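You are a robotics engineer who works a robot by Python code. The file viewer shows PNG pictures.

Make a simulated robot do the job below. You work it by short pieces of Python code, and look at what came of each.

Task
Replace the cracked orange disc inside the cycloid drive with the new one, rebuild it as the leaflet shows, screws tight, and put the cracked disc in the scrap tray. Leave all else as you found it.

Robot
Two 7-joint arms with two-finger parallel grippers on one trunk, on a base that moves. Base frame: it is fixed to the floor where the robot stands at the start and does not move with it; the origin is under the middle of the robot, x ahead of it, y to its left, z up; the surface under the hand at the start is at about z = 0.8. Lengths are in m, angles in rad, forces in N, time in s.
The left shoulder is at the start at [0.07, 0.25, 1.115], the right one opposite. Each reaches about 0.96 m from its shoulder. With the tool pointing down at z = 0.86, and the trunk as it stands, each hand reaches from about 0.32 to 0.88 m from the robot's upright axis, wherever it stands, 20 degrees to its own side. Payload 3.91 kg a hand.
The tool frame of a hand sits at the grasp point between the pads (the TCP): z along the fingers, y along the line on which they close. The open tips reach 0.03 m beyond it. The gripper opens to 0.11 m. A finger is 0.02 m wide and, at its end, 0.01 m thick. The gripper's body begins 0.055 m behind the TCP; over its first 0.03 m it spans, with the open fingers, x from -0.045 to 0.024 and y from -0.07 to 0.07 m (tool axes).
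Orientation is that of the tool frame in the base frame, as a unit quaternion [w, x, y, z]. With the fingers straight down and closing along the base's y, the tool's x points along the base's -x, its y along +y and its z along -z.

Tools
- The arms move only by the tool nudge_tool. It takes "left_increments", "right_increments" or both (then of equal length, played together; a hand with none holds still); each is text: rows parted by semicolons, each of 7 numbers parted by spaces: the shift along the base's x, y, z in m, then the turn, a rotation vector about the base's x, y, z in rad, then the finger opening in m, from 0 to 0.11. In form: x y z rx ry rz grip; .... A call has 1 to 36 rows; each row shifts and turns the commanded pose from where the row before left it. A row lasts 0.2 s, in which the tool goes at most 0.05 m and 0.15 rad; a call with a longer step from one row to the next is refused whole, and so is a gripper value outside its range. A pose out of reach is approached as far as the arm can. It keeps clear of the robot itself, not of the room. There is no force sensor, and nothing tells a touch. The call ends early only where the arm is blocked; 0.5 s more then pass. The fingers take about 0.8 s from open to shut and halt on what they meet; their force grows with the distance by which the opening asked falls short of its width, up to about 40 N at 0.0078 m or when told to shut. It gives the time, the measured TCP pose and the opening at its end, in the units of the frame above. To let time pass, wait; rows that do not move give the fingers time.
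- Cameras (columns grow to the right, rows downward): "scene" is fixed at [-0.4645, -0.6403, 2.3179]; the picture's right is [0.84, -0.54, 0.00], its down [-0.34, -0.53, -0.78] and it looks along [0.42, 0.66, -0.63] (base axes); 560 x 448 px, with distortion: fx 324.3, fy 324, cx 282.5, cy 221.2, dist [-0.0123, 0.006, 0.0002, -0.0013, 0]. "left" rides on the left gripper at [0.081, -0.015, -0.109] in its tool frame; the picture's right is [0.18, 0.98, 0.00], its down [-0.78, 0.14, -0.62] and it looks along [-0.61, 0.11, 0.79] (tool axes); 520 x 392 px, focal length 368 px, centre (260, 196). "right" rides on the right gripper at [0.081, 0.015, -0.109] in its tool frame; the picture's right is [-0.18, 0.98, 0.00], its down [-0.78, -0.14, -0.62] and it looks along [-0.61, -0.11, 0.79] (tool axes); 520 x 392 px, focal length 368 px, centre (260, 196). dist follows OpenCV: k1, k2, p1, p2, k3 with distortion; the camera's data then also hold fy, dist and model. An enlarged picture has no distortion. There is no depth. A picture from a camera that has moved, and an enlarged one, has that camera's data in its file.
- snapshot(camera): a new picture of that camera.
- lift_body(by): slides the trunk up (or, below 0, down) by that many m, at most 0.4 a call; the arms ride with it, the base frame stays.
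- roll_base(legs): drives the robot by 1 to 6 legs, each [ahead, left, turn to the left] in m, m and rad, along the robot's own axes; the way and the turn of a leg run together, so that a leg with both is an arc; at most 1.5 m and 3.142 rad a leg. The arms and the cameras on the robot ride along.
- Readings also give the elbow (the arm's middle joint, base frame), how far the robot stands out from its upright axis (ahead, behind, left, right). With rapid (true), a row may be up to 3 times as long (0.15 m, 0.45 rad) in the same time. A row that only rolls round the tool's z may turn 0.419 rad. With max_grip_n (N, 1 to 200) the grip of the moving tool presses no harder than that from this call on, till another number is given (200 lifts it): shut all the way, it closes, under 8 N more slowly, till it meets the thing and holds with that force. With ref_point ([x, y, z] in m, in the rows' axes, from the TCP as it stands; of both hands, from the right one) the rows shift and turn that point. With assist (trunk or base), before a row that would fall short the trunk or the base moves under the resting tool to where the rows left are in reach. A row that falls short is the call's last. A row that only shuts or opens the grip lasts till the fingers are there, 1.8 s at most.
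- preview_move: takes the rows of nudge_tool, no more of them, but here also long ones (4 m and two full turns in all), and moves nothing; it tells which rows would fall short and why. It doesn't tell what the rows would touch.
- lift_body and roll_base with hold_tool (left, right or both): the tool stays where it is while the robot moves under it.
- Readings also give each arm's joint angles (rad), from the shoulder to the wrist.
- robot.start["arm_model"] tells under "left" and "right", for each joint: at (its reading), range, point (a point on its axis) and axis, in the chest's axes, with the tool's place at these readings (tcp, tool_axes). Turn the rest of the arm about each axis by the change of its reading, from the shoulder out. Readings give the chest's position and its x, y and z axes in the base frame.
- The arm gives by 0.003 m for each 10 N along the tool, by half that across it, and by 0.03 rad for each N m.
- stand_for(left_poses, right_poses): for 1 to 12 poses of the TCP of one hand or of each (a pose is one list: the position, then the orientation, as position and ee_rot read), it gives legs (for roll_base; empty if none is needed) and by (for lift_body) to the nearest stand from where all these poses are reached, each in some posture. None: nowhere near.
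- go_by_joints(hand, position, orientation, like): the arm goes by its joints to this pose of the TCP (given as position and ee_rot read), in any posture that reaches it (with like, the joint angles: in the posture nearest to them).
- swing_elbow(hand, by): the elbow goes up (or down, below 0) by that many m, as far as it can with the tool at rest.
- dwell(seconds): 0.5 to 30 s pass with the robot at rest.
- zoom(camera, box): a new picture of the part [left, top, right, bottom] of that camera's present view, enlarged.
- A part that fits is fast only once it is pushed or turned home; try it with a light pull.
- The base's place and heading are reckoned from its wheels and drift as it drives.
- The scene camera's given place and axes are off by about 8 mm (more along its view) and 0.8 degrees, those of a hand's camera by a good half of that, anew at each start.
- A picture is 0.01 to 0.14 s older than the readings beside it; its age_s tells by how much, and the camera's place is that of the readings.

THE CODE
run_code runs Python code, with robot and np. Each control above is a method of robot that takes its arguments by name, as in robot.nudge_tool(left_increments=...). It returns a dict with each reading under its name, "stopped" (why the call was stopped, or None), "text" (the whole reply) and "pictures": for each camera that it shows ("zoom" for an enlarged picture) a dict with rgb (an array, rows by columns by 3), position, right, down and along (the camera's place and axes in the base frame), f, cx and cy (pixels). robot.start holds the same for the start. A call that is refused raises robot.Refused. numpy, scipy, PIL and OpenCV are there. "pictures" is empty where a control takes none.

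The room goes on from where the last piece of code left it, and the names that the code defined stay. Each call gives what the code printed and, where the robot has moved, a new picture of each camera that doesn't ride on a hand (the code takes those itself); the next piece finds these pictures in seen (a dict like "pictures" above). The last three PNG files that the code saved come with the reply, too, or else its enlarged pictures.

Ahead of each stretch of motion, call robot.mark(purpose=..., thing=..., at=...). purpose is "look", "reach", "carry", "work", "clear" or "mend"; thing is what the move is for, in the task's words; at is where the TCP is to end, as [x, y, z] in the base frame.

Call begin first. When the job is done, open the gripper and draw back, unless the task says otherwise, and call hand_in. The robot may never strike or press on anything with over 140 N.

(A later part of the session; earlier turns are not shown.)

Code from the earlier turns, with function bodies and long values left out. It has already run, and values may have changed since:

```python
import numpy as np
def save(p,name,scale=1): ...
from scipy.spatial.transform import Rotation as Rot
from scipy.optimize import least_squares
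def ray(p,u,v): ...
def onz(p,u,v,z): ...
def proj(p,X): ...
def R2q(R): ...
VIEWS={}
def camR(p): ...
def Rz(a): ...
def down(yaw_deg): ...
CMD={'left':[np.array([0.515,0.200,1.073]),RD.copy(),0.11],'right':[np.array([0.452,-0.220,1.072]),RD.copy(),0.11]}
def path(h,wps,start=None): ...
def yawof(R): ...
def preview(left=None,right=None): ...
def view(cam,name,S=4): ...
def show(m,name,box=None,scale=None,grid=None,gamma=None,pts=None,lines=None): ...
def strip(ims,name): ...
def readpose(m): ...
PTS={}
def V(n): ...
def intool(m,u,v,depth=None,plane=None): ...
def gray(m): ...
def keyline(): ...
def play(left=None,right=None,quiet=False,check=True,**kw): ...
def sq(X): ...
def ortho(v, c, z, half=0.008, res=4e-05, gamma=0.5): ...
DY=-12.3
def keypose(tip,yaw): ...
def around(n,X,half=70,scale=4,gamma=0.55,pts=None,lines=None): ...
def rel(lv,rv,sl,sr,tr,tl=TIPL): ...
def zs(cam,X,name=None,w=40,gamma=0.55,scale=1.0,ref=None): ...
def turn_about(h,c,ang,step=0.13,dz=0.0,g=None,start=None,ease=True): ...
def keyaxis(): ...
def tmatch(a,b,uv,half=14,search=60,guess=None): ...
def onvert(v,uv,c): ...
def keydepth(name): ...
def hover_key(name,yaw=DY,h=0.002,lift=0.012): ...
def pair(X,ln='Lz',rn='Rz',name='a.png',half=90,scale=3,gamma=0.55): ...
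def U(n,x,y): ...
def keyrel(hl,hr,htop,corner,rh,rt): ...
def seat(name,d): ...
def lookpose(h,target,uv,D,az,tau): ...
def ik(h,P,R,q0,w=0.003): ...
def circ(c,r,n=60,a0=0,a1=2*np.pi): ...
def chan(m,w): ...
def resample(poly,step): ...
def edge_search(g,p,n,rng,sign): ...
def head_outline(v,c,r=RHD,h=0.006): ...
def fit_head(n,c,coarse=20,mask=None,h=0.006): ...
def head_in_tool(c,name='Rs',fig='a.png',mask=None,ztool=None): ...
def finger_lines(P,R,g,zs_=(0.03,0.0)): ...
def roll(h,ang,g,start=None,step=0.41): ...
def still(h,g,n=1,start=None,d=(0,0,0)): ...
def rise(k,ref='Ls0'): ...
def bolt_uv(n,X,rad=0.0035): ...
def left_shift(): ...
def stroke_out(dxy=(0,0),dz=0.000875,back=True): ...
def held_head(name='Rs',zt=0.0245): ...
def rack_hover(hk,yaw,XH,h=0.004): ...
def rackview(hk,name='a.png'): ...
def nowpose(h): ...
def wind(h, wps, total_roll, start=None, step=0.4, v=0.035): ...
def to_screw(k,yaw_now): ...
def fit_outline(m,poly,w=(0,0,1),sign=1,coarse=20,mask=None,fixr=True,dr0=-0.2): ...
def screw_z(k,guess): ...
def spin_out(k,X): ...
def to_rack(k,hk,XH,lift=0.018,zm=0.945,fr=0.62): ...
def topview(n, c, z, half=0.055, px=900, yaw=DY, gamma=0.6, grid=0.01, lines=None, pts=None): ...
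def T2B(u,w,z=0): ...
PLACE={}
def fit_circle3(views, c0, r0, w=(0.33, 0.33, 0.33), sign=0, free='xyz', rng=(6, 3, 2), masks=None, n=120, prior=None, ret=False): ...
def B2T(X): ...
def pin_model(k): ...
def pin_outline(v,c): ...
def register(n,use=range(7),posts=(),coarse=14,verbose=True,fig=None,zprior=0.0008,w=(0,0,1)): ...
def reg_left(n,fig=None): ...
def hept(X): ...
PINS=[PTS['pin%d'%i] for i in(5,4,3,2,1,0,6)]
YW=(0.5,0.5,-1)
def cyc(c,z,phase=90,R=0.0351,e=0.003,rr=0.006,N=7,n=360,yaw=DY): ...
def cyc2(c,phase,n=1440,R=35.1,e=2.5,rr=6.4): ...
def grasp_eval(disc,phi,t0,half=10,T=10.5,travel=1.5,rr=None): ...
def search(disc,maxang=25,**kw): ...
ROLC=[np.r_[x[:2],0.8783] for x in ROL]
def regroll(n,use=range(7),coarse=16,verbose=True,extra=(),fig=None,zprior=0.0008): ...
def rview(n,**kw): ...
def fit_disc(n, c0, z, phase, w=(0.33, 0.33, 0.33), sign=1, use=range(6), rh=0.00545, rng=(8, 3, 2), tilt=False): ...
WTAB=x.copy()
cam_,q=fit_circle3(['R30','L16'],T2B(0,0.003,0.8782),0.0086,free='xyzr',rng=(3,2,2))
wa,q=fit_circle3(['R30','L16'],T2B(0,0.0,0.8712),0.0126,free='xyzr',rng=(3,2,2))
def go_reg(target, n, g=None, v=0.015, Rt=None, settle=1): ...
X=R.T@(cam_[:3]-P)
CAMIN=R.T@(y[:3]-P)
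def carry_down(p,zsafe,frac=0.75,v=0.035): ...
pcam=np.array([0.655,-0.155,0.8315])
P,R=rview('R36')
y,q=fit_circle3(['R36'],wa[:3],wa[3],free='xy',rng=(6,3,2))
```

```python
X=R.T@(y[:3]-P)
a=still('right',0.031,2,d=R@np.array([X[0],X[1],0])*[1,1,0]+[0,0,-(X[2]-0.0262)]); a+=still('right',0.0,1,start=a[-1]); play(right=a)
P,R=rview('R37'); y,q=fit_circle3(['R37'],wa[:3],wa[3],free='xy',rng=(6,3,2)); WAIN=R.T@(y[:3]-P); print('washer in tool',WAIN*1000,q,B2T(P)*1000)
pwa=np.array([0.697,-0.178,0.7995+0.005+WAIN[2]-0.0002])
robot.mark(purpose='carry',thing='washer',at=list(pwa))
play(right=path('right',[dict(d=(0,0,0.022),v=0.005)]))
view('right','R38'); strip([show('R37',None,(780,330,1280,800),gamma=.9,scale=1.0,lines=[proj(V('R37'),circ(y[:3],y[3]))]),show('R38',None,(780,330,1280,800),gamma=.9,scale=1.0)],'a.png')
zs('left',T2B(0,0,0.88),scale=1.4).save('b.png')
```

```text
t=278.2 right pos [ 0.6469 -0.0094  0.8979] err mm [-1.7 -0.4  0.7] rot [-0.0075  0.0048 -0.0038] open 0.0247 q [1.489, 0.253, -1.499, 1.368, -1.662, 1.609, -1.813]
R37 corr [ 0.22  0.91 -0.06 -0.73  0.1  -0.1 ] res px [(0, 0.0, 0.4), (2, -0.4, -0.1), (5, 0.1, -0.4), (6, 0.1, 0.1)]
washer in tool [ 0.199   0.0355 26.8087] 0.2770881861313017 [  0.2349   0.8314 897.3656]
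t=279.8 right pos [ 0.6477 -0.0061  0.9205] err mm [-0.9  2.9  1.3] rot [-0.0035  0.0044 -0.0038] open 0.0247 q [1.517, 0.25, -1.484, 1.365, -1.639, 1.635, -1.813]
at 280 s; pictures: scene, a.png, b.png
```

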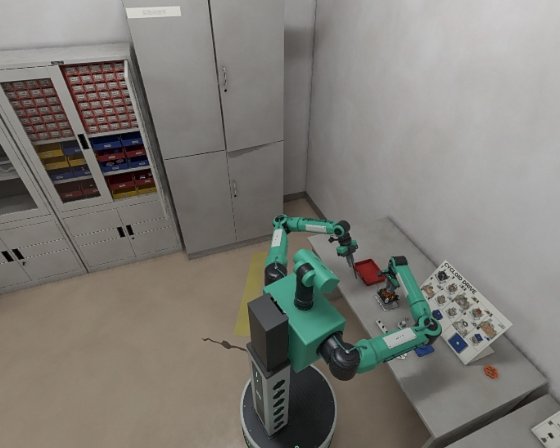

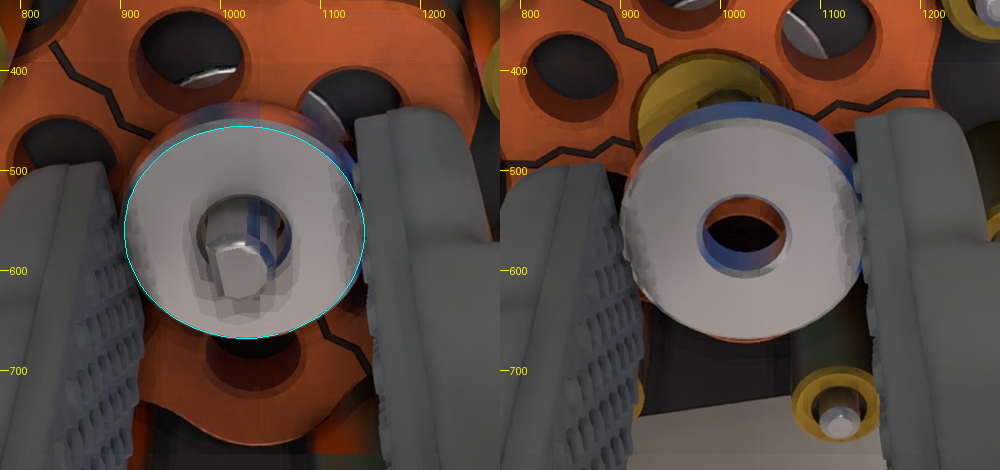

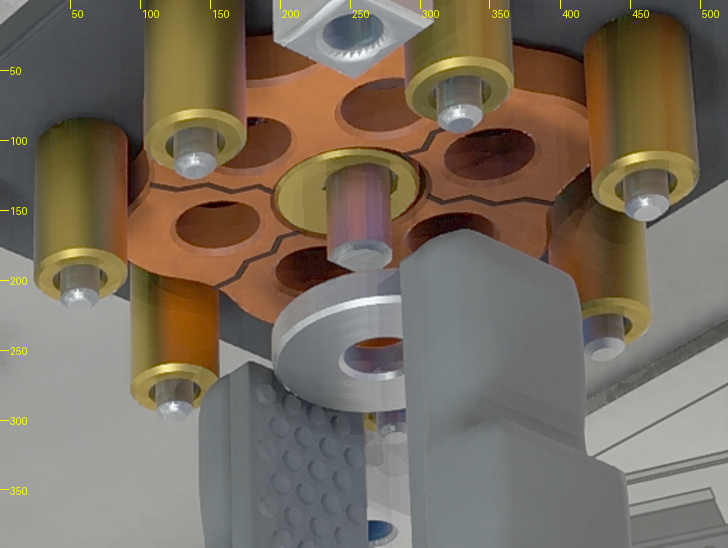

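```python
m=VIEWS['R2']
for uv in((1123,449),(1156,445),(1215,443),(1240,480),(1253,570),(1298,574),(1322,640),(1330,720),(1365,800),(1390,900)):
    print(uv,np.round((intool(m,*uv,plane=(0,0.0099))-[0,0.011,0])*1000,1),np.round((intool(m,*uv,plane=(0,0.007))-[0,0.011,0])*1000,1))
# side silhouette of the right finger seen from the left camera at the hand-over
v=V('L2'); P,R=readpose(VIEWS['R4'])
show('L2','a.png',(600,60,1120,420),gamma=.8,lines=[proj(v,np.array([P+R@np.array(q) for q in L])) for L in([(-.01,.0022,.03),(-.01,.0122,.03),(-.01,.0122,.01),(-.01,.0162,.01),(-.01,.0162,-.04)],[(-.01,-.0022,.03),(-.01,-.0122,.03),(-.01,-.0122,.01),(-.01,-.0162,.01),(-.01,-.0162,-.04)])]);
```

```text
(1123, 449) [ 9.9  0.9 30.3] [ 7.   0.8 36.5]
(1156, 445) [ 9.9  4.3 29.9] [ 7.   4.3 36.1]
(1215, 443) [ 9.9 10.1 28.2] [ 7.  10.3 34.3]
(1240, 480) [ 9.9 11.6 19.5] [ 7.  11.9 25.2]
(1253, 570) [ 9.9 10.9  2.6] [ 7.  11.2  7.6]
(1298, 574) [ 9.9 14.5  0.8] [ 7.  15.   5.7]
(1322, 640) [ 9.9 15.  -9.7] [ 7.  15.5 -5.3]
(1330, 720) [  9.9  14.  -20.3] [  7.   14.4 -16.4]
(1365, 800) [  9.9  14.9 -29.9] [  7.   15.3 -26.4]
(1390, 900) [  9.9  14.7 -39.9] [  7.   15.2 -36.8]
at 280 s; pictures: a.png
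```

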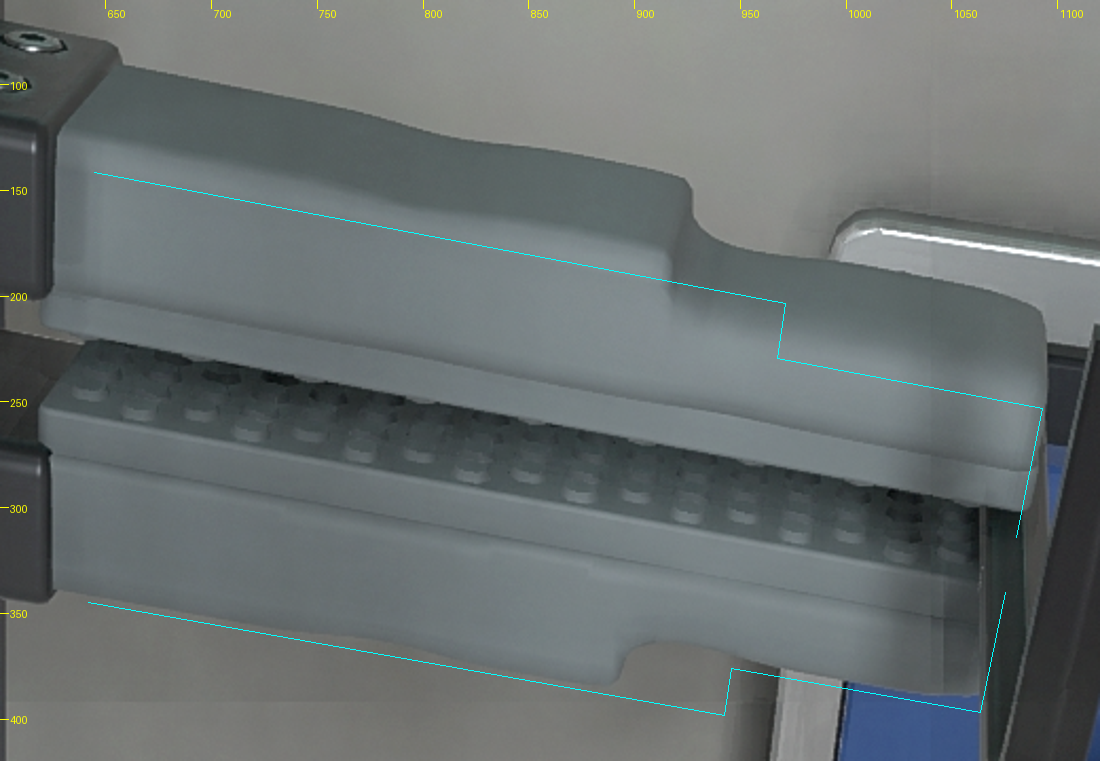

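```python
play(right=carry_down(pwa,0.935))
view('right','R39')
robot.mark(purpose='clear',thing='washer',at=list(pwa+[0,0,0.03]))
play(right=still('right',0.036,1)); PLACE['washer']=[np.array(c) for c in CMD['right']]
view('right','R40'); print(tmatch('R39','R40',(1022,565),half=60,search=25))
PHI=25.7; YO=DY+PHI-270
def NT2B(n,t,z): a=np.radians(PHI); return T2B(n*np.cos(a)-t*np.sin(a),n*np.sin(a)+t*np.cos(a),z)
def B2NT(X): q=B2T(X); a=np.radians(PHI); return np.array([q[0]*np.cos(a)+q[1]*np.sin(a),-q[0]*np.sin(a)+q[1]*np.cos(a),q[2]])
pg=NT2B(-0.0005,-0.0255,0.918)
robot.mark(purpose='reach',thing='cracked orange disc',at=list(NT2B(-0.0005,-0.0255,0.891)))
a=path('right',[dict(d=(-0.003,0.002,0.035),n=1),dict(d=(-0.012,0.012,0.035),n=1)])
b=wind('right',[[0.672,-0.13,0.94],pg+[0,0,0.018]],np.radians(YO-DY),start=a[-1]); b=[(P,R,0.036+(0.060-0.036)*(i+1)/len(b)) for i,(P,R,g) in enumerate(b)]
a+=b; a+=path('right',[dict(p=pg,n=2,ease=False),dict(n=1)],start=a[-1])
play(right=a,rapid=True)
P,R=rview('R41'); print(B2NT(P)*1000,Rot.from_matrix(R@down(YO).T).as_rotvec())
xo=fit_disc('R41',T2B(0.0003,-0.002),0.8648,0,w=(1,0,0),rng=(6,))
show('R41','a.png',(550,200,1500,1000),gamma=.7)
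```

```text
t=282.4 right pos [ 0.6953 -0.1774  0.8313] err mm [-1.7  0.6  0.2] rot [-0.0035  0.0044 -0.0038] open 0.0247 q [1.401, 0.515, -1.518, 1.321, -1.709, 1.508, -2.117]
t=283.0 right pos [ 0.6975 -0.1782  0.8305] err mm [ 0.5 -0.2 -0.6] rot [ 0.0042  0.0016 -0.0038] open 0.0354 q [1.398, 0.52, -1.515, 1.323, -1.709, 1.499, -2.121]
(array([1025.2777,  564.2383]), np.float32(0.989633))
t=286.8 right pos [ 0.6525 -0.0334  0.9192] err mm [0.  1.3 1.2] rot [-0.006   0.0022 -0.0041] open 0.0597 q [1.48, 0.297, -1.419, 1.388, -1.684, 1.681, 2.417]
R41 corr [ 0.   -0.11 -0.48 -0.12 -0.28  0.63] res px [(1, -0.2, -0.4), (2, 0.2, 0.3), (3, 0.4, 0.4), (4, -0.5, -1.0), (5, 0.1, 0.3)]
[  0.5543 -24.664  918.5523] [-0.0071  0.0021 -0.004 ]
R41 disc [  0.4856  -1.958  864.7305] phase -0.26 [] res 0.08 q [0.11 0.08 0.1  0.06 0.11 0.07]
at 287 s; pictures: scene, a.png
```

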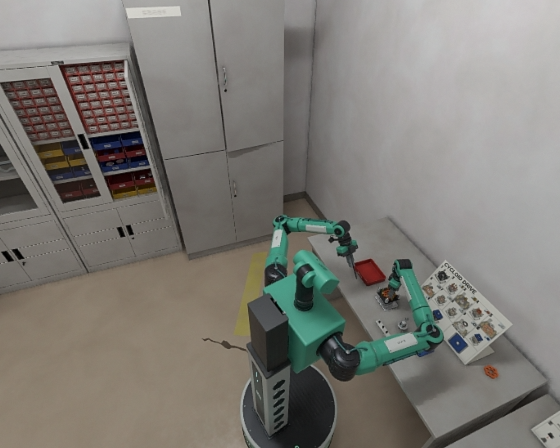

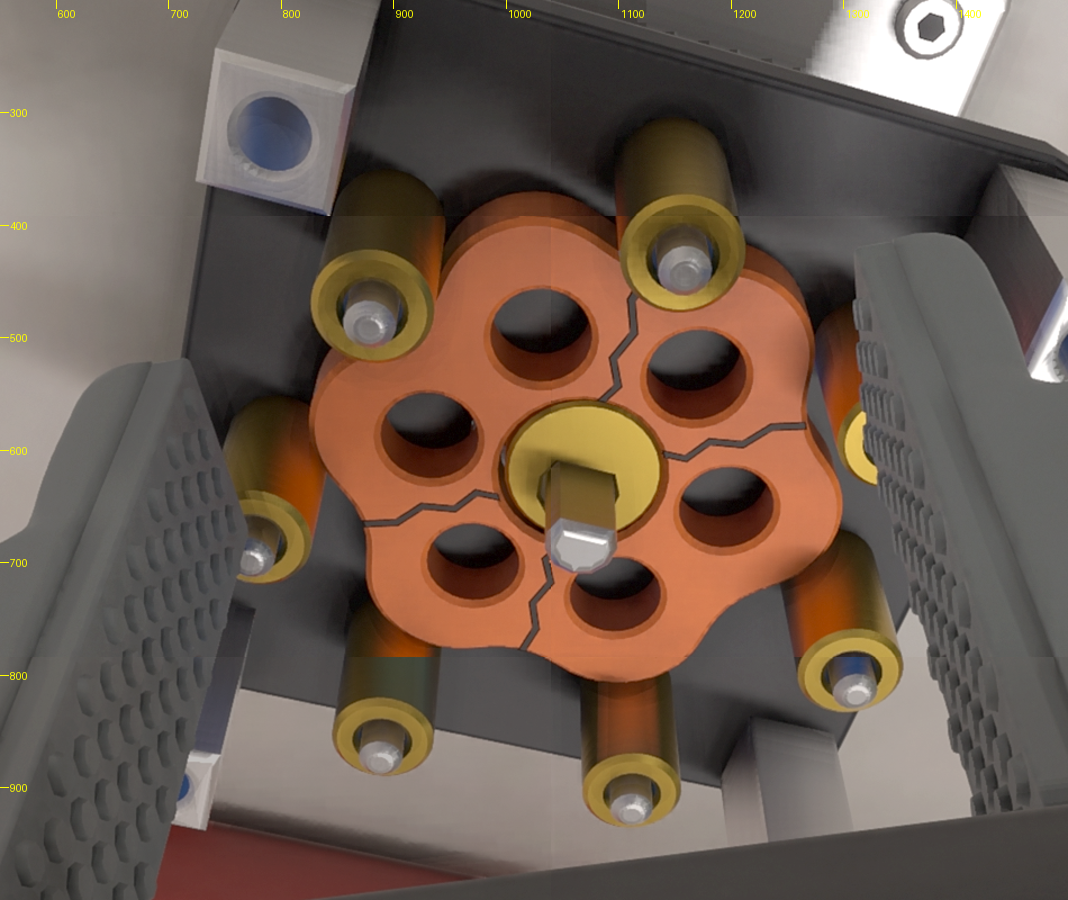

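```python
O3=cyc2((0.49,-1.96),-0.26,2880)
print('clr phi t0 | rollers | posts | contact t | n0 | angle')
for phi in(24.5,25.7,27):
    for t0 in(-24,-24.5,-25,-25.5,-26): print(np.round(grasp_eval(O3,phi,t0,T=11.5,travel=1),1))
print(np.round(grasp_eval(O3,0,-8.2,T=11.5,travel=1),1))
for k in range(7):
    y,q=fit_circle3(['R25'],ROLC[k],0.00349,w=YW,free='xy',rng=(4,2),sign=1); y2,q2=fit_circle3(['R41'],ROLC[k],0.00349,w=YW,free='xy',rng=(4,2),sign=1); print(k,np.round((y[:2]-PINS[k][:2])*1000,2),round(q,2),np.round((y2[:2]-PINS[k][:2])*1000,2),round(q2,2))
strip([show('R24',None,(1230,660,1360,790),scale=4,gamma=.6),show('R24',None,(1005,805,1135,935),scale=4,gamma=.6)],'a.png')
```

```text
clr phi t0 | rollers | posts | contact t | n0 | angle
[ -0.5  24.5 -24.    0.9  -0.5  13.6   3.1 -14.  -14.   28.4  27.9  19.1]
[ -0.   24.5 -24.5   1.4  -0.   13.1   3.1 -14.5 -14.5  28.2  27.8  21.8]
[  0.5  24.5 -25.    1.9   0.5  12.6   3.2 -15.1 -15.   28.   27.8  24.7]
[  1.   24.5 -25.5   2.4   1.   12.    3.2 -15.5 -15.5  27.7  27.7  27.4]
[  1.5  24.5 -26.    2.9   1.5  11.4   3.3 -16.  -16.1  27.5  27.6  30.4]
[  0.2  25.7 -24.    0.2   0.2  14.4   3.1 -14.  -14.   28.3  28.1  17. ]
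[  0.7  25.7 -24.5   0.7   0.7  13.9   3.2 -14.6 -14.5  28.1  28.1  19.9]
[  1.2  25.7 -25.    1.2   1.2  13.4   3.3 -15.  -15.   27.9  28.   22.6]
[  1.7  25.7 -25.5   1.7   1.7  12.8   3.4 -15.5 -15.5  27.7  27.9  25.3]
[  2.2  25.7 -26.    2.2   2.2  12.3   3.5 -16.  -16.   27.4  27.8  28.2]
[ -0.6  27.  -24.   -0.6   1.   15.3   3.2 -14.  -14.1  28.1  28.4  15. ]
[ -0.1  27.  -24.5  -0.1   1.5  14.8   3.3 -14.5 -14.5  28.   28.3  17.5]
[  0.4  27.  -25.    0.4   2.   14.2   3.4 -15.1 -15.   27.8  28.2  20.5]
[  0.9  27.  -25.5   0.9   2.5  13.7   3.7 -15.5 -15.5  27.6  28.1  23.1]
[  1.4  27.  -26.    1.4   3.   13.2   4.  -16.1 -16.   27.4  28.   26.1]
[-1.1  0.  -8.2 -0.4 -1.1 14.6 14.6 -2.  -1.9 31.7 30.7  0.2]
0 [ 0.06 -0.05] 0.32 [-0.01  0.18] 0.81
1 [ 0.12 -0.03] 0.07 [ 0.13 -0.  ] 0.24
2 [0.02 0.08] 0.06 [0.01 0.04] 0.05
3 [0.02 0.13] 0.13 [0.01 0.07] 0.07
4 [-0.13  0.24] 0.11 [-0.23  0.44] 0.11
5 [-0.14 -0.05] 0.11 [-0.07 -0.02] 0.08
6 [-0.06 -0.09] 0.09 [-0.07 -0.09] 0.45
at 287 s; pictures: a.png
```

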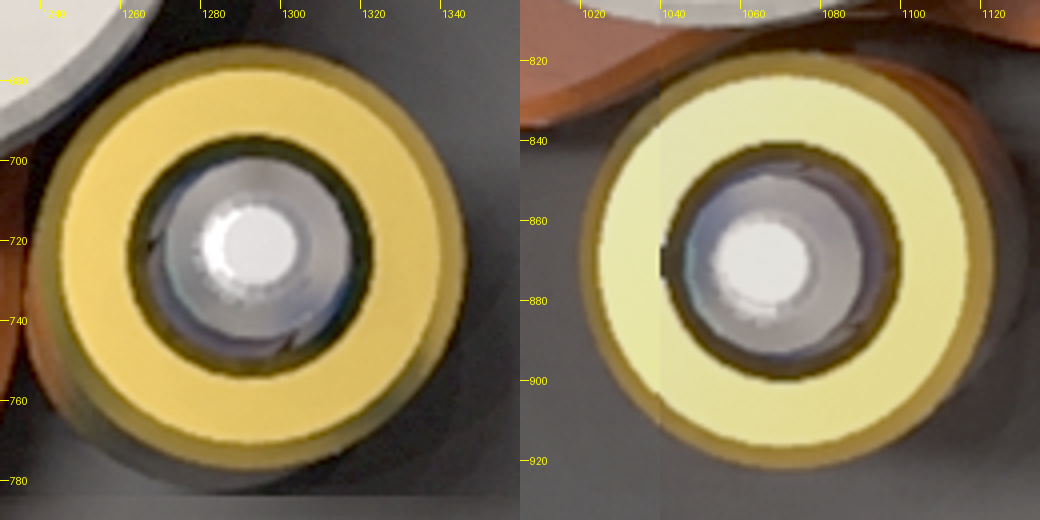

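```python
TIP=np.array([0,0,0.03])
def tipnt(n): P,R=VIEWS[n]['PR']; return B2NT(P+R@TIP)*1000
def tip_to(n_,t_,z_,n,g=None,rows_=2,settle=1,f=1.0):
    P,R=VIEWS[n]['PR']; d=(NT2B(n_/1000,t_/1000,z_/1000)-(P+R@TIP))*np.array([f,f,1])
    wp=dict(d=d,n=rows_,ease=False)
    if g is not None: wp['g']=g
    play(right=path('right',[wp]+[dict(n=1)]*settle))
print(tipnt('R41'))
P,R=VIEWS['R41']['PR']; d=NT2B(0.0003,-0.0265,0.869)-(P+R@TIP)
play(right=path('right',[dict(d=(d[0],d[1],-0.002),n=1),dict(d=(0,0,d[2]+0.002),n=3,ease=False),dict(n=1)]))
rview('R42'); print(tipnt('R42'))
show('R42','a.png',(550,250,1500,1000),gamma=.7,scale=.9)
```

```text
[  0.4438 -24.856  888.5532]
t=288.2 right pos [ 0.6519 -0.034   0.8988] err mm [-0.8  2.3  0.4] rot [-0.0059  0.0021 -0.0029] open 0.0597 q [1.454, 0.304, -1.433, 1.395, -1.703, 1.656, 2.417]
R42 corr [-0.52 -0.46 -0.39 -0.06 -0.07  0.16] res px [(3, 0.0, 0.0), (5, -0.0, -0.0)]
[ -1.249  -26.2622 868.2819]
at 288 s; pictures: scene, a.png
```

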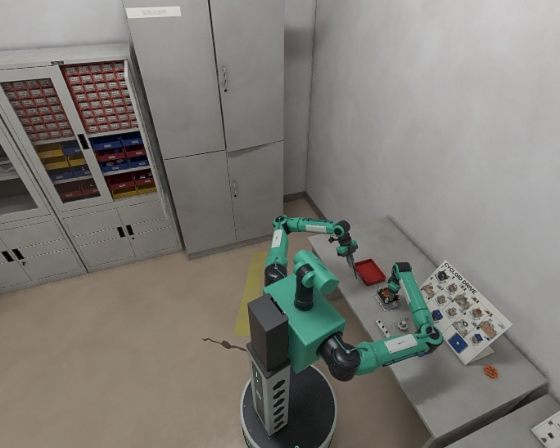

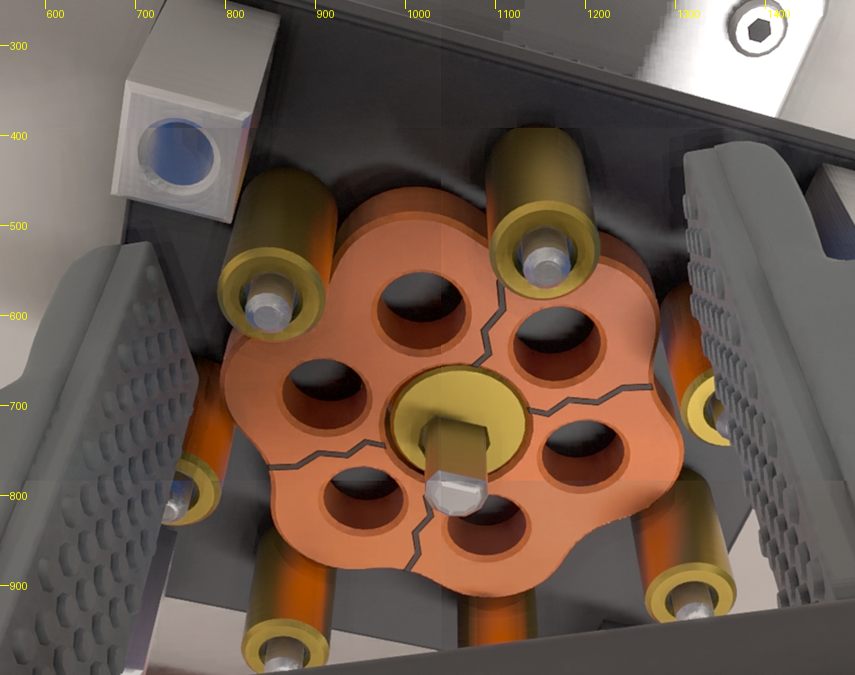

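```python
def regdisc(n,xref,w=(1,0,0),use=range(6)):
    m=VIEWS[n]; m.pop('PR',None); P,R=readpose(m)
    x=fit_disc(n,xref[:3],xref[2],xref[3],w=w,rng=(14,),use=use)
    Rc=Rz(np.radians(xref[3]-x[3])); m['PR']=(xref[:3]+Rc@(P-x[:3]),Rc@R); return m['PR']
regdisc('R42',xo); print(tipnt('R42'))
tip_to(0.0,-25.3,860.6,'R42',g=0.0585,rows_=3,f=0.9)
view('right','R43'); P,R=regdisc('R43',xo); print(tipnt('R43'),yawof(R)-(YO+360))
show('R43','a.png',(550,250,1500,1000),gamma=.7,scale=.9)
zs('left',T2B(-0.03,-0.02,0.872),scale=1.4).save('b.png')
```

```text
R42 disc [  0.8188  -1.2717 865.0362] phase -0.27 [] res 0.08 q [0.11 0.14 0.13 0.11 0.1  0.11]
[ -1.2341 -26.4047 868.3704]
t=289.2 right pos [ 0.6539 -0.0349  0.8905] err mm [ 0.3  0.2 -0.2] rot [-0.0059  0.0021 -0.0029] open 0.0597 q [1.443, 0.298, -1.438, 1.388, -1.712, 1.646, 2.414]
R43 disc [  2.1525  -2.4177 864.927 ] phase -0.25 [] res 0.16 q [0.35 0.25 0.17 0.27 0.3  0.34]
[ -0.0498 -25.3398 860.2075] -0.231518745793025
at 289 s; pictures: scene, a.png, b.png
```

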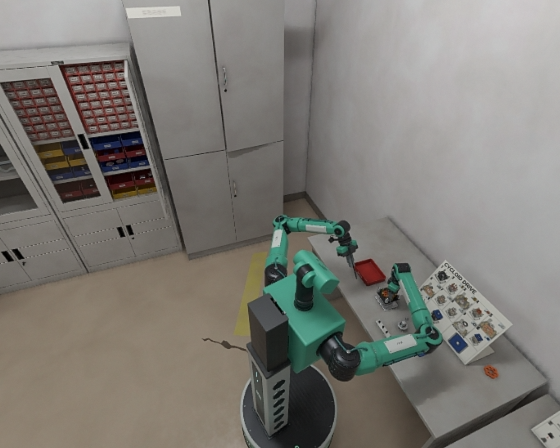

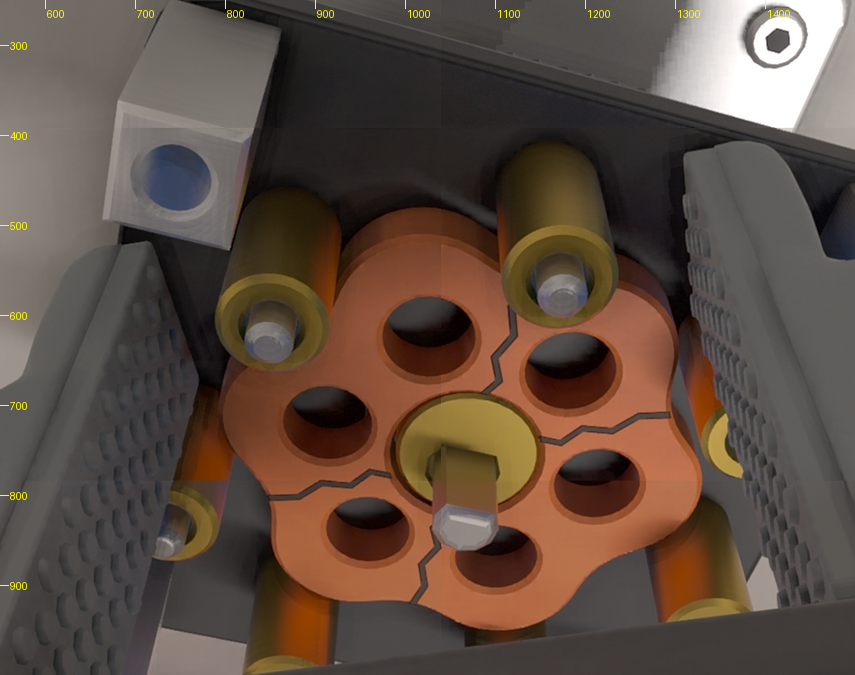

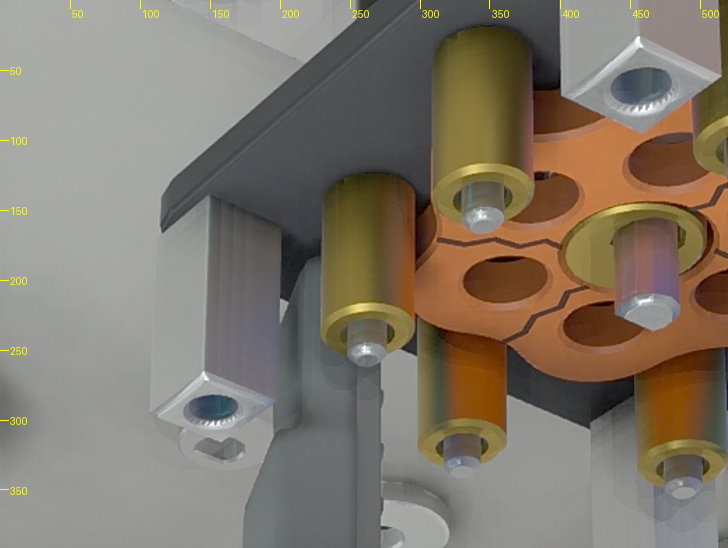

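```python
play(right=still('right',0.0,1,d=NT2B(0,0.0004,0)-NT2B(0,0,0)),max_grip_n=15)
def inhand(n,c0,phase,w=(1,0,0),tilt=True,rng=8):
    VIEWS[n].pop('PR',None); P,R=readpose(VIEWS[n]); c=P+R@c0
    x=fit_disc(n,c,c[2],phase,w=w,rng=(rng,),tilt=tilt); X=R.T@(x[:3]-P)
    print('   in tool',np.round(X*1000,2),'phase-yaw %.2f'%((x[3]+DY-yawof(R)+30)%60-30)); return X,x
view('right','R44'); OIN,x=inhand('R44',R.T@(xo[:3]-P),xo[3])
robot.mark(purpose='carry',thing='cracked orange disc',at=[0.67,0.19,0.85])
play(right=path('right',[dict(d=(0,0,0.004),n=3,ease=False),dict(n=1)]))
view('right','R45'); O2_,x=inhand('R45',OIN,xo[3])
show('R45','a.png',(550,250,1500,1000),gamma=.7,scale=.9)
zs('left',T2B(0,0,0.872),scale=1.4).save('b.png')
```

```text
t=290.5 right pos [ 0.6529 -0.0335  0.8907] err mm [-0.6  1.2  0. ] rot [-0.0016  0.0012 -0.0029] open 0.0543 q [1.443, 0.3, -1.435, 1.389, -1.71, 1.642, 2.412]
R44 disc [  1.1214  -1.8557 865.9381] phase -0.21 [-0.0075 -0.001 ] res 0.09 q [0.21 0.18 0.11 0.21 0.32 0.33]
   in tool [-22.56   0.37  25.28] phase-yaw 4.30
t=291.7 right pos [ 0.6526 -0.0335  0.8954] err mm [-0.9  1.2  0.7] rot [-0.0019  0.004  -0.0001] open 0.0543 q [1.449, 0.3, -1.433, 1.386, -1.707, 1.649, 2.41]
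R45 disc [  0.5186  -2.4408 869.3768] phase -0.03 [-0.0101 -0.0027] res 0.03 q [0.14 0.17 0.2  0.12 0.13 0.12]
   in tool [-22.6    0.37  25.3 ] phase-yaw 4.29
at 292 s; pictures: scene, a.png, b.png
```

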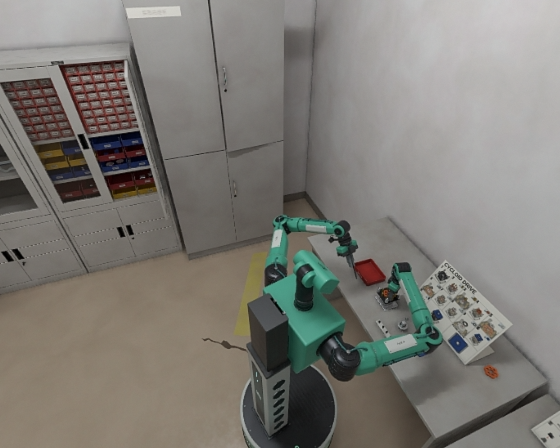

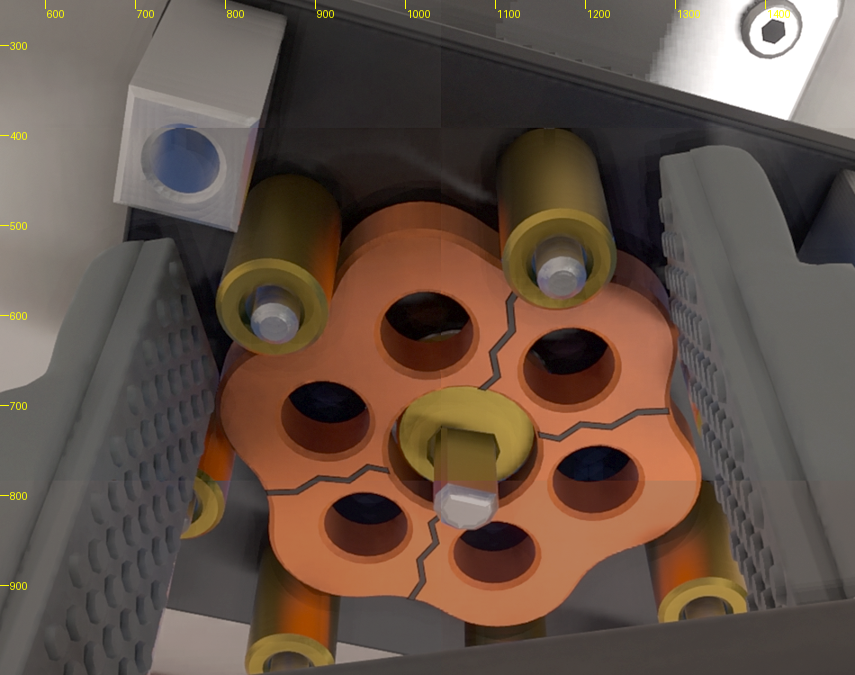

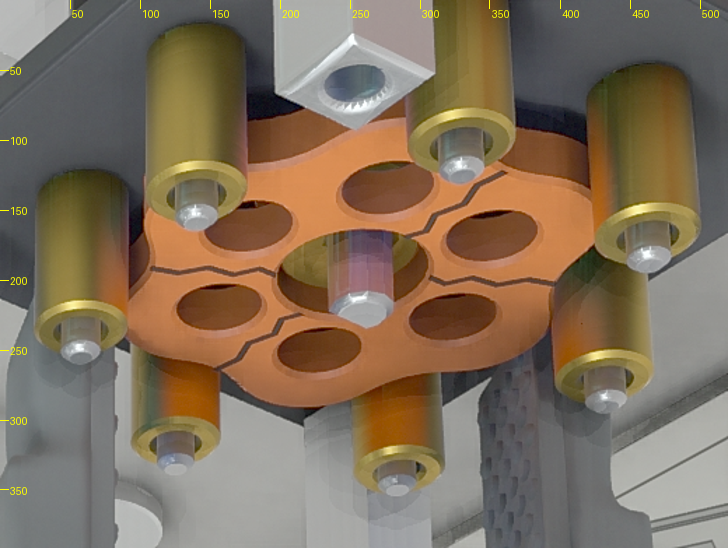

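```python
play(right=path('right',[dict(d=(0,0,0.010),n=4,ease=False)]))
view('right','R46'); O2_,x=inhand('R46',OIN,xo[3])
view('left','L17'); regroll('L17',coarse=8)
zs('left',T2B(0,0,0.872),scale=1.4).save('b.png')
```

```text
t=293.0 right pos [ 0.654  -0.0334  0.9048] err mm [0.5 1.3 0.1] rot [0.     0.     0.0015] open 0.0543 q [1.459, 0.302, -1.424, 1.391, -1.698, 1.658, 2.414]
R46 disc [  1.4098  -1.7815 879.8733] phase -0.07 [-0.0056  0.0009] res 0.06 q [0.11 0.1  0.09 0.09 0.13 0.1 ]
   in tool [-22.62   0.36  25.35] phase-yaw 4.28
L17 corr [ 0.03  0.53 -0.29  1.13  0.23 -0.27] res px [(0, 0.0, 0.0), (1, -0.4, -0.4), (3, 0.5, -0.0), (4, -0.1, 0.6), (5, -0.1, -0.3)]
at 293 s; pictures: scene, b.png
```

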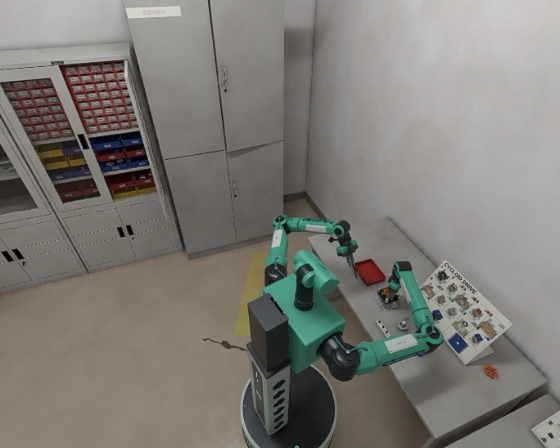

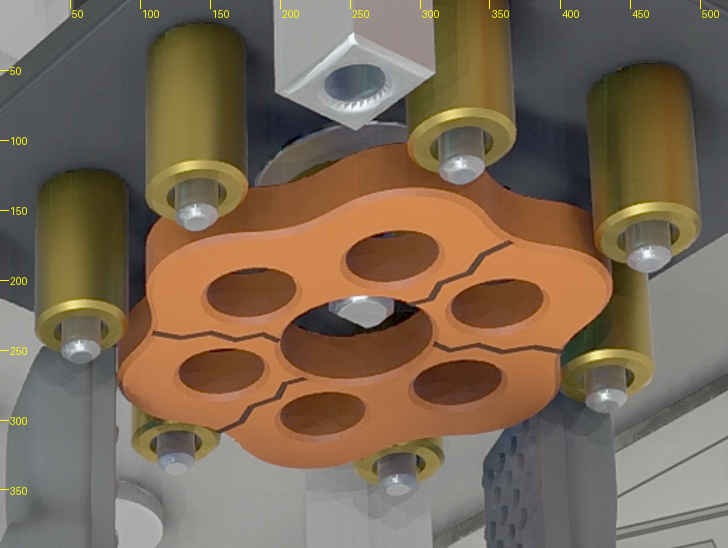

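```python
play(right=path('right',[dict(d=(0,0,0.022),v=0.007)]))
sA=robot.zoom(camera='scene',box=[368,290,461,365])['pictures']['zoom']; sB=robot.zoom(camera='scene',box=[430,320,523,395])['pictures']['zoom']
known={'boltNR':PTS['boltNR'],'boltNL':PTS['boltNL'],'white':WTAB[:3],'leafA':PTS['leafA'],'h1':PTS['h1']+[0,0,0.0127],'h4':PTS['h4']+[0,0,0.0127]}
show(sA,'a.png',(0,0,560,448),scale=2,grid=50,pts=proj(sA,np.array(list(known.values()))))
show(sB,'b.png',(0,0,560,448),scale=2,grid=50,pts=proj(sB,np.array(list(known.values()))));
```

```text
t=294.4 right pos [ 0.6523 -0.0348  0.9267] err mm [-1.2 -0.1  0. ] rot [-0.0016  0.0012  0.0015] open 0.0543 q [1.489, 0.298, -1.41, 1.391, -1.676, 1.689, 2.417]
at 294 s; pictures: scene, a.png, b.png
```

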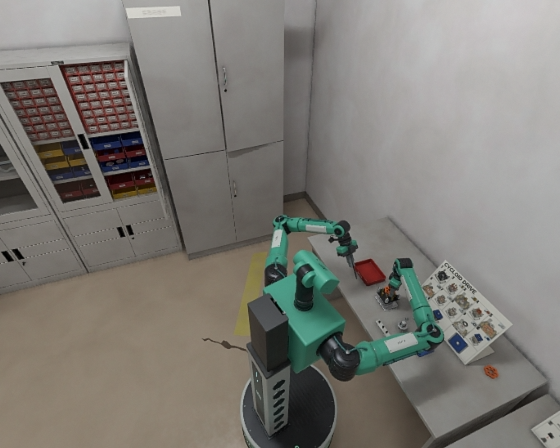

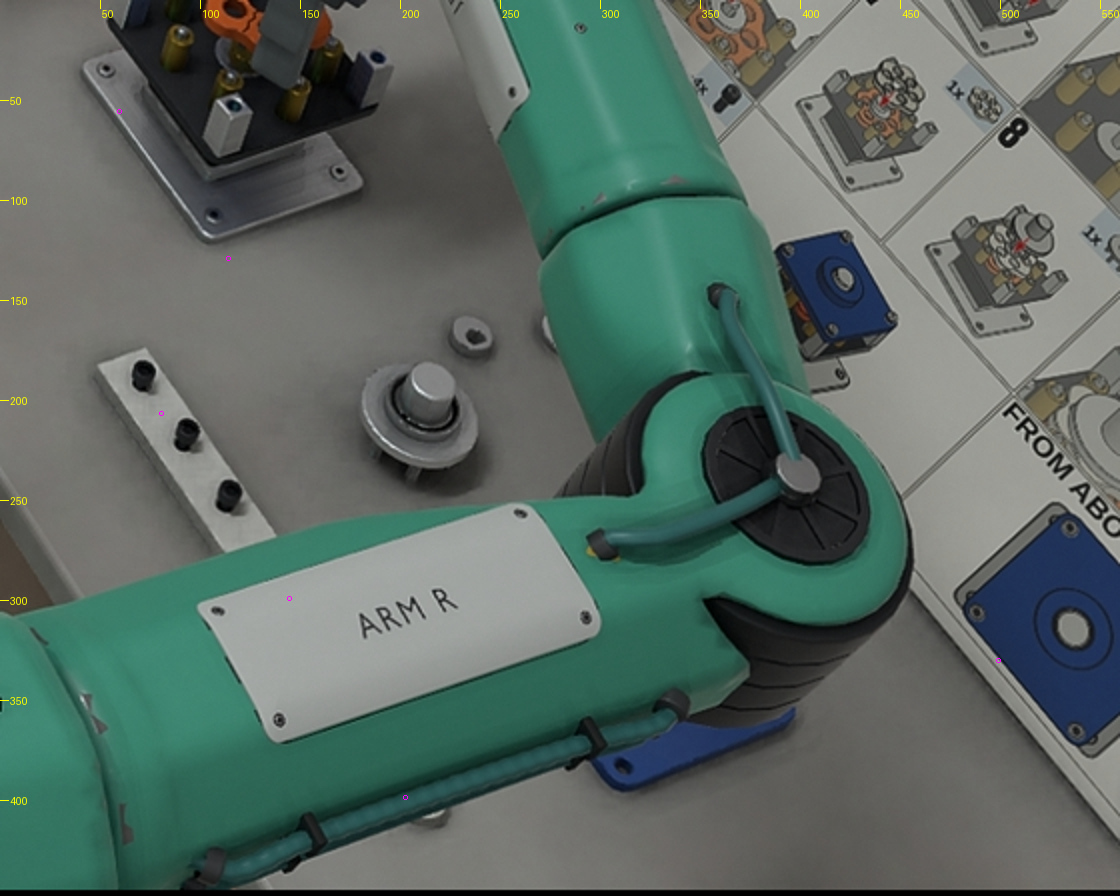

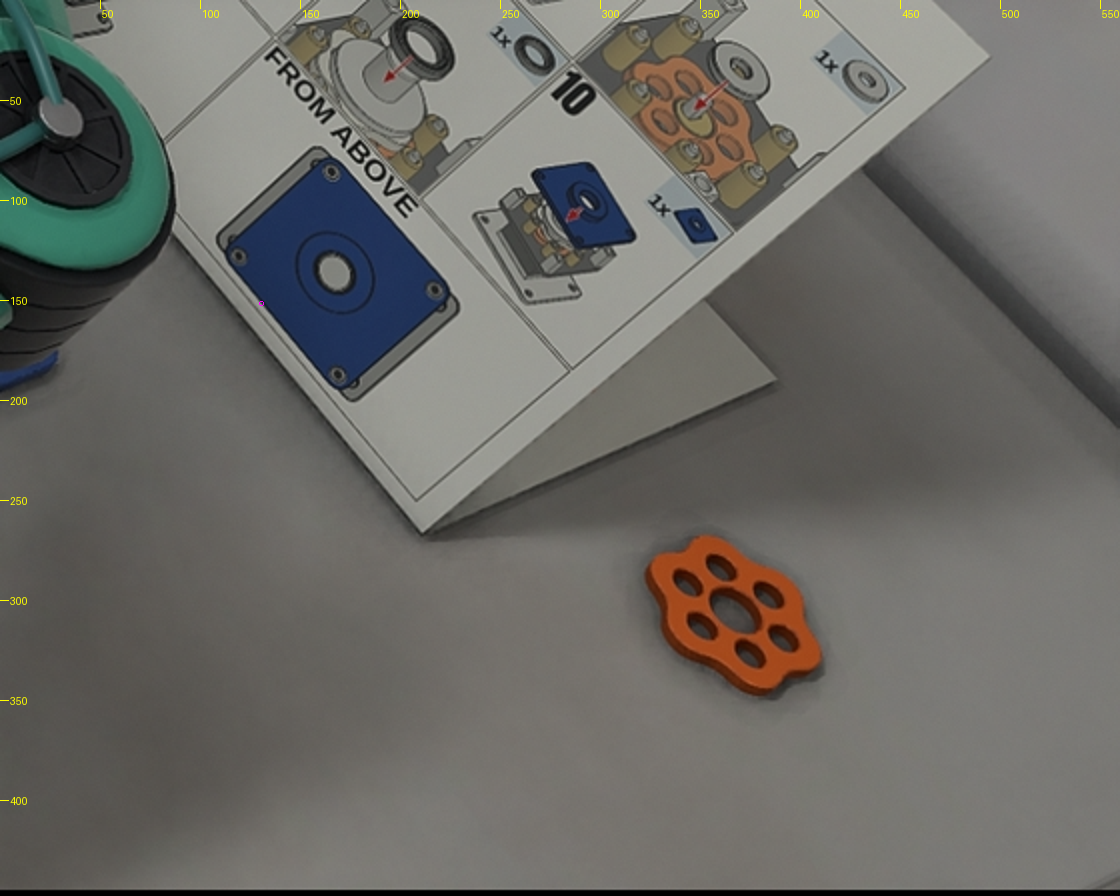

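```python
so=[(sA,PTS['boltNR'],(213,216)),(sA,PTS['boltNL'],(106,70)),(sA,PTS['h3']+[0,0,.0127],(187,430)),(sA,PTS['h2']+[0,0,.0127],(229,491)),(sA,np.array([.655,-.155,.8075]),(471,333)),(sA,np.array([.5903,-.176,.8487]),(432,380)),(sB,PTS['leafA'],(239,256)),(sA,PTS['pNR'],(233,105))]
def sc_cal(p,x):
    o=dict(p); Rc=Rot.from_rotvec(x[3:]).as_matrix()@camR(p); o['position']=p['position']+x[:3]; o['right'],o['down'],o['along']=Rc.T; return o
s=least_squares(lambda x:np.r_[np.concatenate([(proj(sc_cal(p,x),X)-np.array(uv)/2) for p,X,uv in so]),x[:3]/0.008,x[3:]/0.012],np.zeros(6)); SCX=s.x; print(s.x,np.round(s.fun,1))
cB=sc_cal(sB,SCX)
H=np.array([onz(cB,u/2,v/2,0.8063) for u,v in[(721,567),(769,595),(784,639),(751,655),(702,627),(687,583)]]); ND=H.mean(0); print(ND,[round(np.degrees(np.arctan2(*(h-ND)[1::-1]))%60,1) for h in H],np.linalg.norm(H-ND,axis=1))
print('leaflet feet',onz(cB,423/2,534/2,0.80),onz(cB,778/2,380/2,0.80))
a_=onz(cB,423/2,534/2,0.80); o,d=ray(cB,990/2,57/2); wv=Rz(np.radians(DY))[:,1]; t=((a_-o)@wv)/(d@wv); print('top corner',o+d*t)
```

```text
[-0.0003 -0.0026  0.0004 -0.008   0.0044 -0.0023] [-0.  -0.2 -0.3 -0.   0.2 -0.5  0.3 -0.6 -0.2 -0.2 -0.   0.9  0.4  0.2 -0.4  0.6 -0.  -0.3  0.1 -0.7  0.4 -0.2]
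[ 0.7593 -0.5704  0.8063] [np.float64(47.3), np.float64(48.0), np.float64(47.4), np.float64(48.3), np.float64(48.4), np.float64(48.1)] [0.018  0.0178 0.0176 0.0178 0.0179 0.0179]
leaflet feet [ 0.6878 -0.483   0.8   ] [ 0.8737 -0.5245  0.8   ]
top corner [ 0.8388 -0.5159  1.0568]
at 294 s; pictures: none, as the robot has not moved
```

```python
def pl(P,R): return list(P)+R2q(R)
for yaw in(YO,YO-60):
    R=down(yaw); P=np.r_[ND[:2],0.8312]+R@[0.0228,0,0]
    print(yaw,P,robot.stand_for(right_poses=[pl(P,R),pl(P+[0,0,0.06],R)])['text'])
    print(ik('right',P,R,np.array([1.4,0.8,-1.5,0.6,-1.7,1.5,2.0 if yaw==YO else 2.9])))
R=down(YO); P=np.r_[ND[:2],0.8312]+R@[0.0228,0,0]
preview(right=path('right',[dict(p=(0.6,-0.42,0.93),v=.2),dict(p=P+[0,0,0.05],v=.2),dict(p=P,v=.2)]))
```

```text
-256.6 [ 0.7646 -0.5926  0.8312] legs: [[0.15, -0.075, 0.0]]
by: 0.0
[ 1.4403  0.5109 -1.4472  0.1136 -1.6424  1.4521  0.9365]
-316.6 [ 0.7427 -0.586   0.8312] legs: [[0.15, -0.075, 0.0]]
by: 0.0
[ 1.414   0.6952 -1.4541  0.4888 -1.6403  1.4716  2.1742]
right hand would fall short: row 4, 5 (row 4: the arm is stretched; short by 0.003 m and 0.0 rad; the last pose is in reach with the trunk moved by -0.1 m; with assist the robot looks for a place from which the rows are in reach)
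at 294 s; pictures: scene
```

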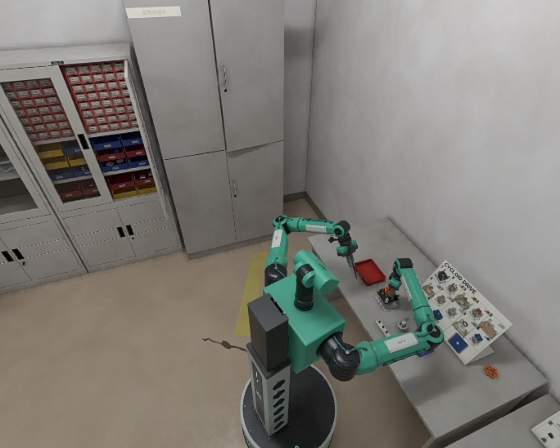

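```python
Rq=down(-275); pq=np.array([0.60,-0.425,0.7995+0.0066+OIN[2]+0.0003]); pq[:2]-=(Rq@OIN)[:2]
RN=down(YO-60); PN=np.r_[ND[:2],0.8310]+RN@[0.0228,0,0]
robot.mark(purpose='carry',thing='cracked orange disc',at=list(pq))
a=path('right',[dict(d=(-0.002,-0.01,0.012),n=1),dict(p=(0.615,-0.30,0.93),R=down(-268),ease=False,v=0.04),dict(p=pq+[0,0.005,0.035],R=Rq,ease=False,v=0.04),dict(p=pq+[0,0,0.007],n=2,ease=False),dict(p=pq,n=2,ease=False)])
b=path('right',[dict(g=0.07,n=1),dict(d=(0,-0.003,0.03),n=1),dict(p=(0.65,-0.54,0.875),R=down(-295),ease=False),dict(p=PN+[0,0,0.03],R=RN,g=0.066),dict(n=1)],start=a[-1])
preview(right=a+b+path('right',[dict(p=PN,n=1)],start=b[-1])[:1]) if len(a+b)<36 else print(len(a+b))
play(right=a)
view('right','R47'); O2_,x=inhand('R47',OIN,-18.4)
```

```text
every row is in reach
t=298.0 right pos [ 0.5979 -0.4486  0.8324] err mm [-0.5 -1.1  0.7] rot [ 0.0027 -0.003   0.0023] open 0.0543 q [1.257, 1.11, -1.377, 1.593, -1.712, 1.48, 2.131]
R47 disc [  42.9091 -417.3048  807.3992] phase -18.30 [-0.0015  0.0001] res 0.02 q [0.1  0.13 0.1  0.11 0.11 0.17]
   in tool [-22.66   0.36  25.32] phase-yaw 4.29
at 298 s; pictures: scene, 1376_zoom.png, 1377_zoom.png, 1378_zoom.png
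```

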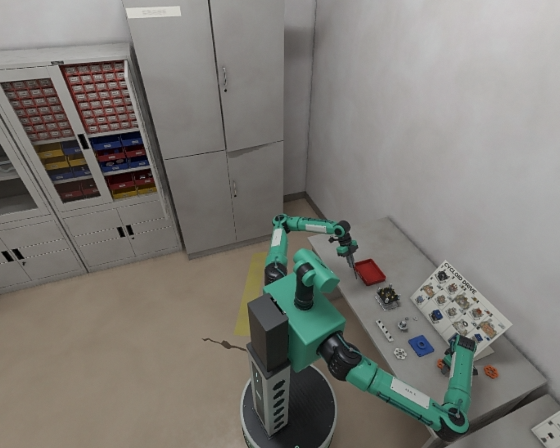

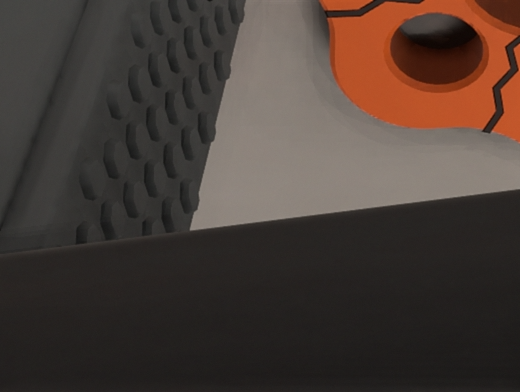

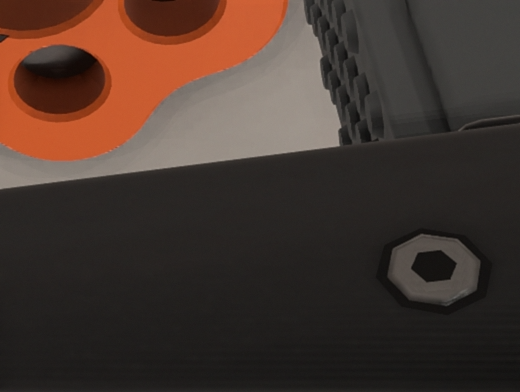

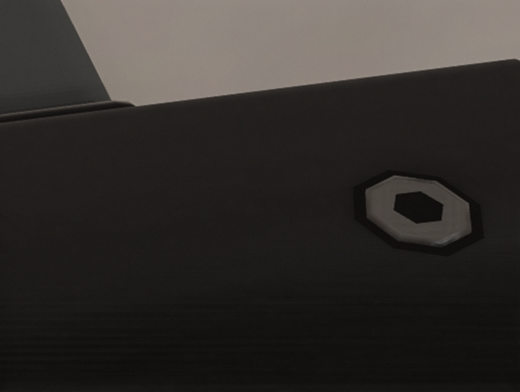

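```python
robot.mark(purpose='clear',thing='cracked orange disc',at=list(pq+[0,0,0.03]))
play(right=b[:1]); view('right','R48'); _,CRK=inhand('R48',OIN,-18.3,tilt=False)
robot.mark(purpose='reach',thing='new orange disc',at=list(PN))
play(right=b[1:])
view('right','R49'); xn=fit_disc('R49',ND,0.806,0.2,w=(1,0,0),rng=(20,))
show('R49','a.png',(450,200,1600,1000),gamma=.8,scale=.8)
zs_=robot.zoom(camera='scene',box=[440,320,533,395])['pictures']['zoom']; save(zs_,'b.png',1.3)
```

```text
t=299.2 right pos [ 0.5973 -0.4465  0.8302] err mm [-1.1  1.  -1.5] rot [ 0.0028 -0.0001  0.0023] open 0.0702 q [1.255, 1.108, -1.377, 1.595, -1.714, 1.478, 2.136]
R48 disc [  42.5722 -416.5311  806.6087] phase -18.34 [] res 0.27 q [0.76 0.49 0.46 0.62 0.77 0.69]
   in tool [-21.01  -0.12  23.99] phase-yaw 4.31
t=301.3 right pos [ 0.7419 -0.5853  0.8606] err mm [-0.8  0.7 -0.4] rot [-0.0011 -0.0026  0.0006] open 0.0664 q [1.424, 0.737, -1.372, 0.581, -1.712, 1.529, 2.218]
R49 disc [ 229.6959 -522.5621  806.5316] phase 0.09 [] res 0.12 q [0.1  0.1  0.1  0.15 0.12 0.11]
at 301 s; pictures: scene, a.png, b.png
```

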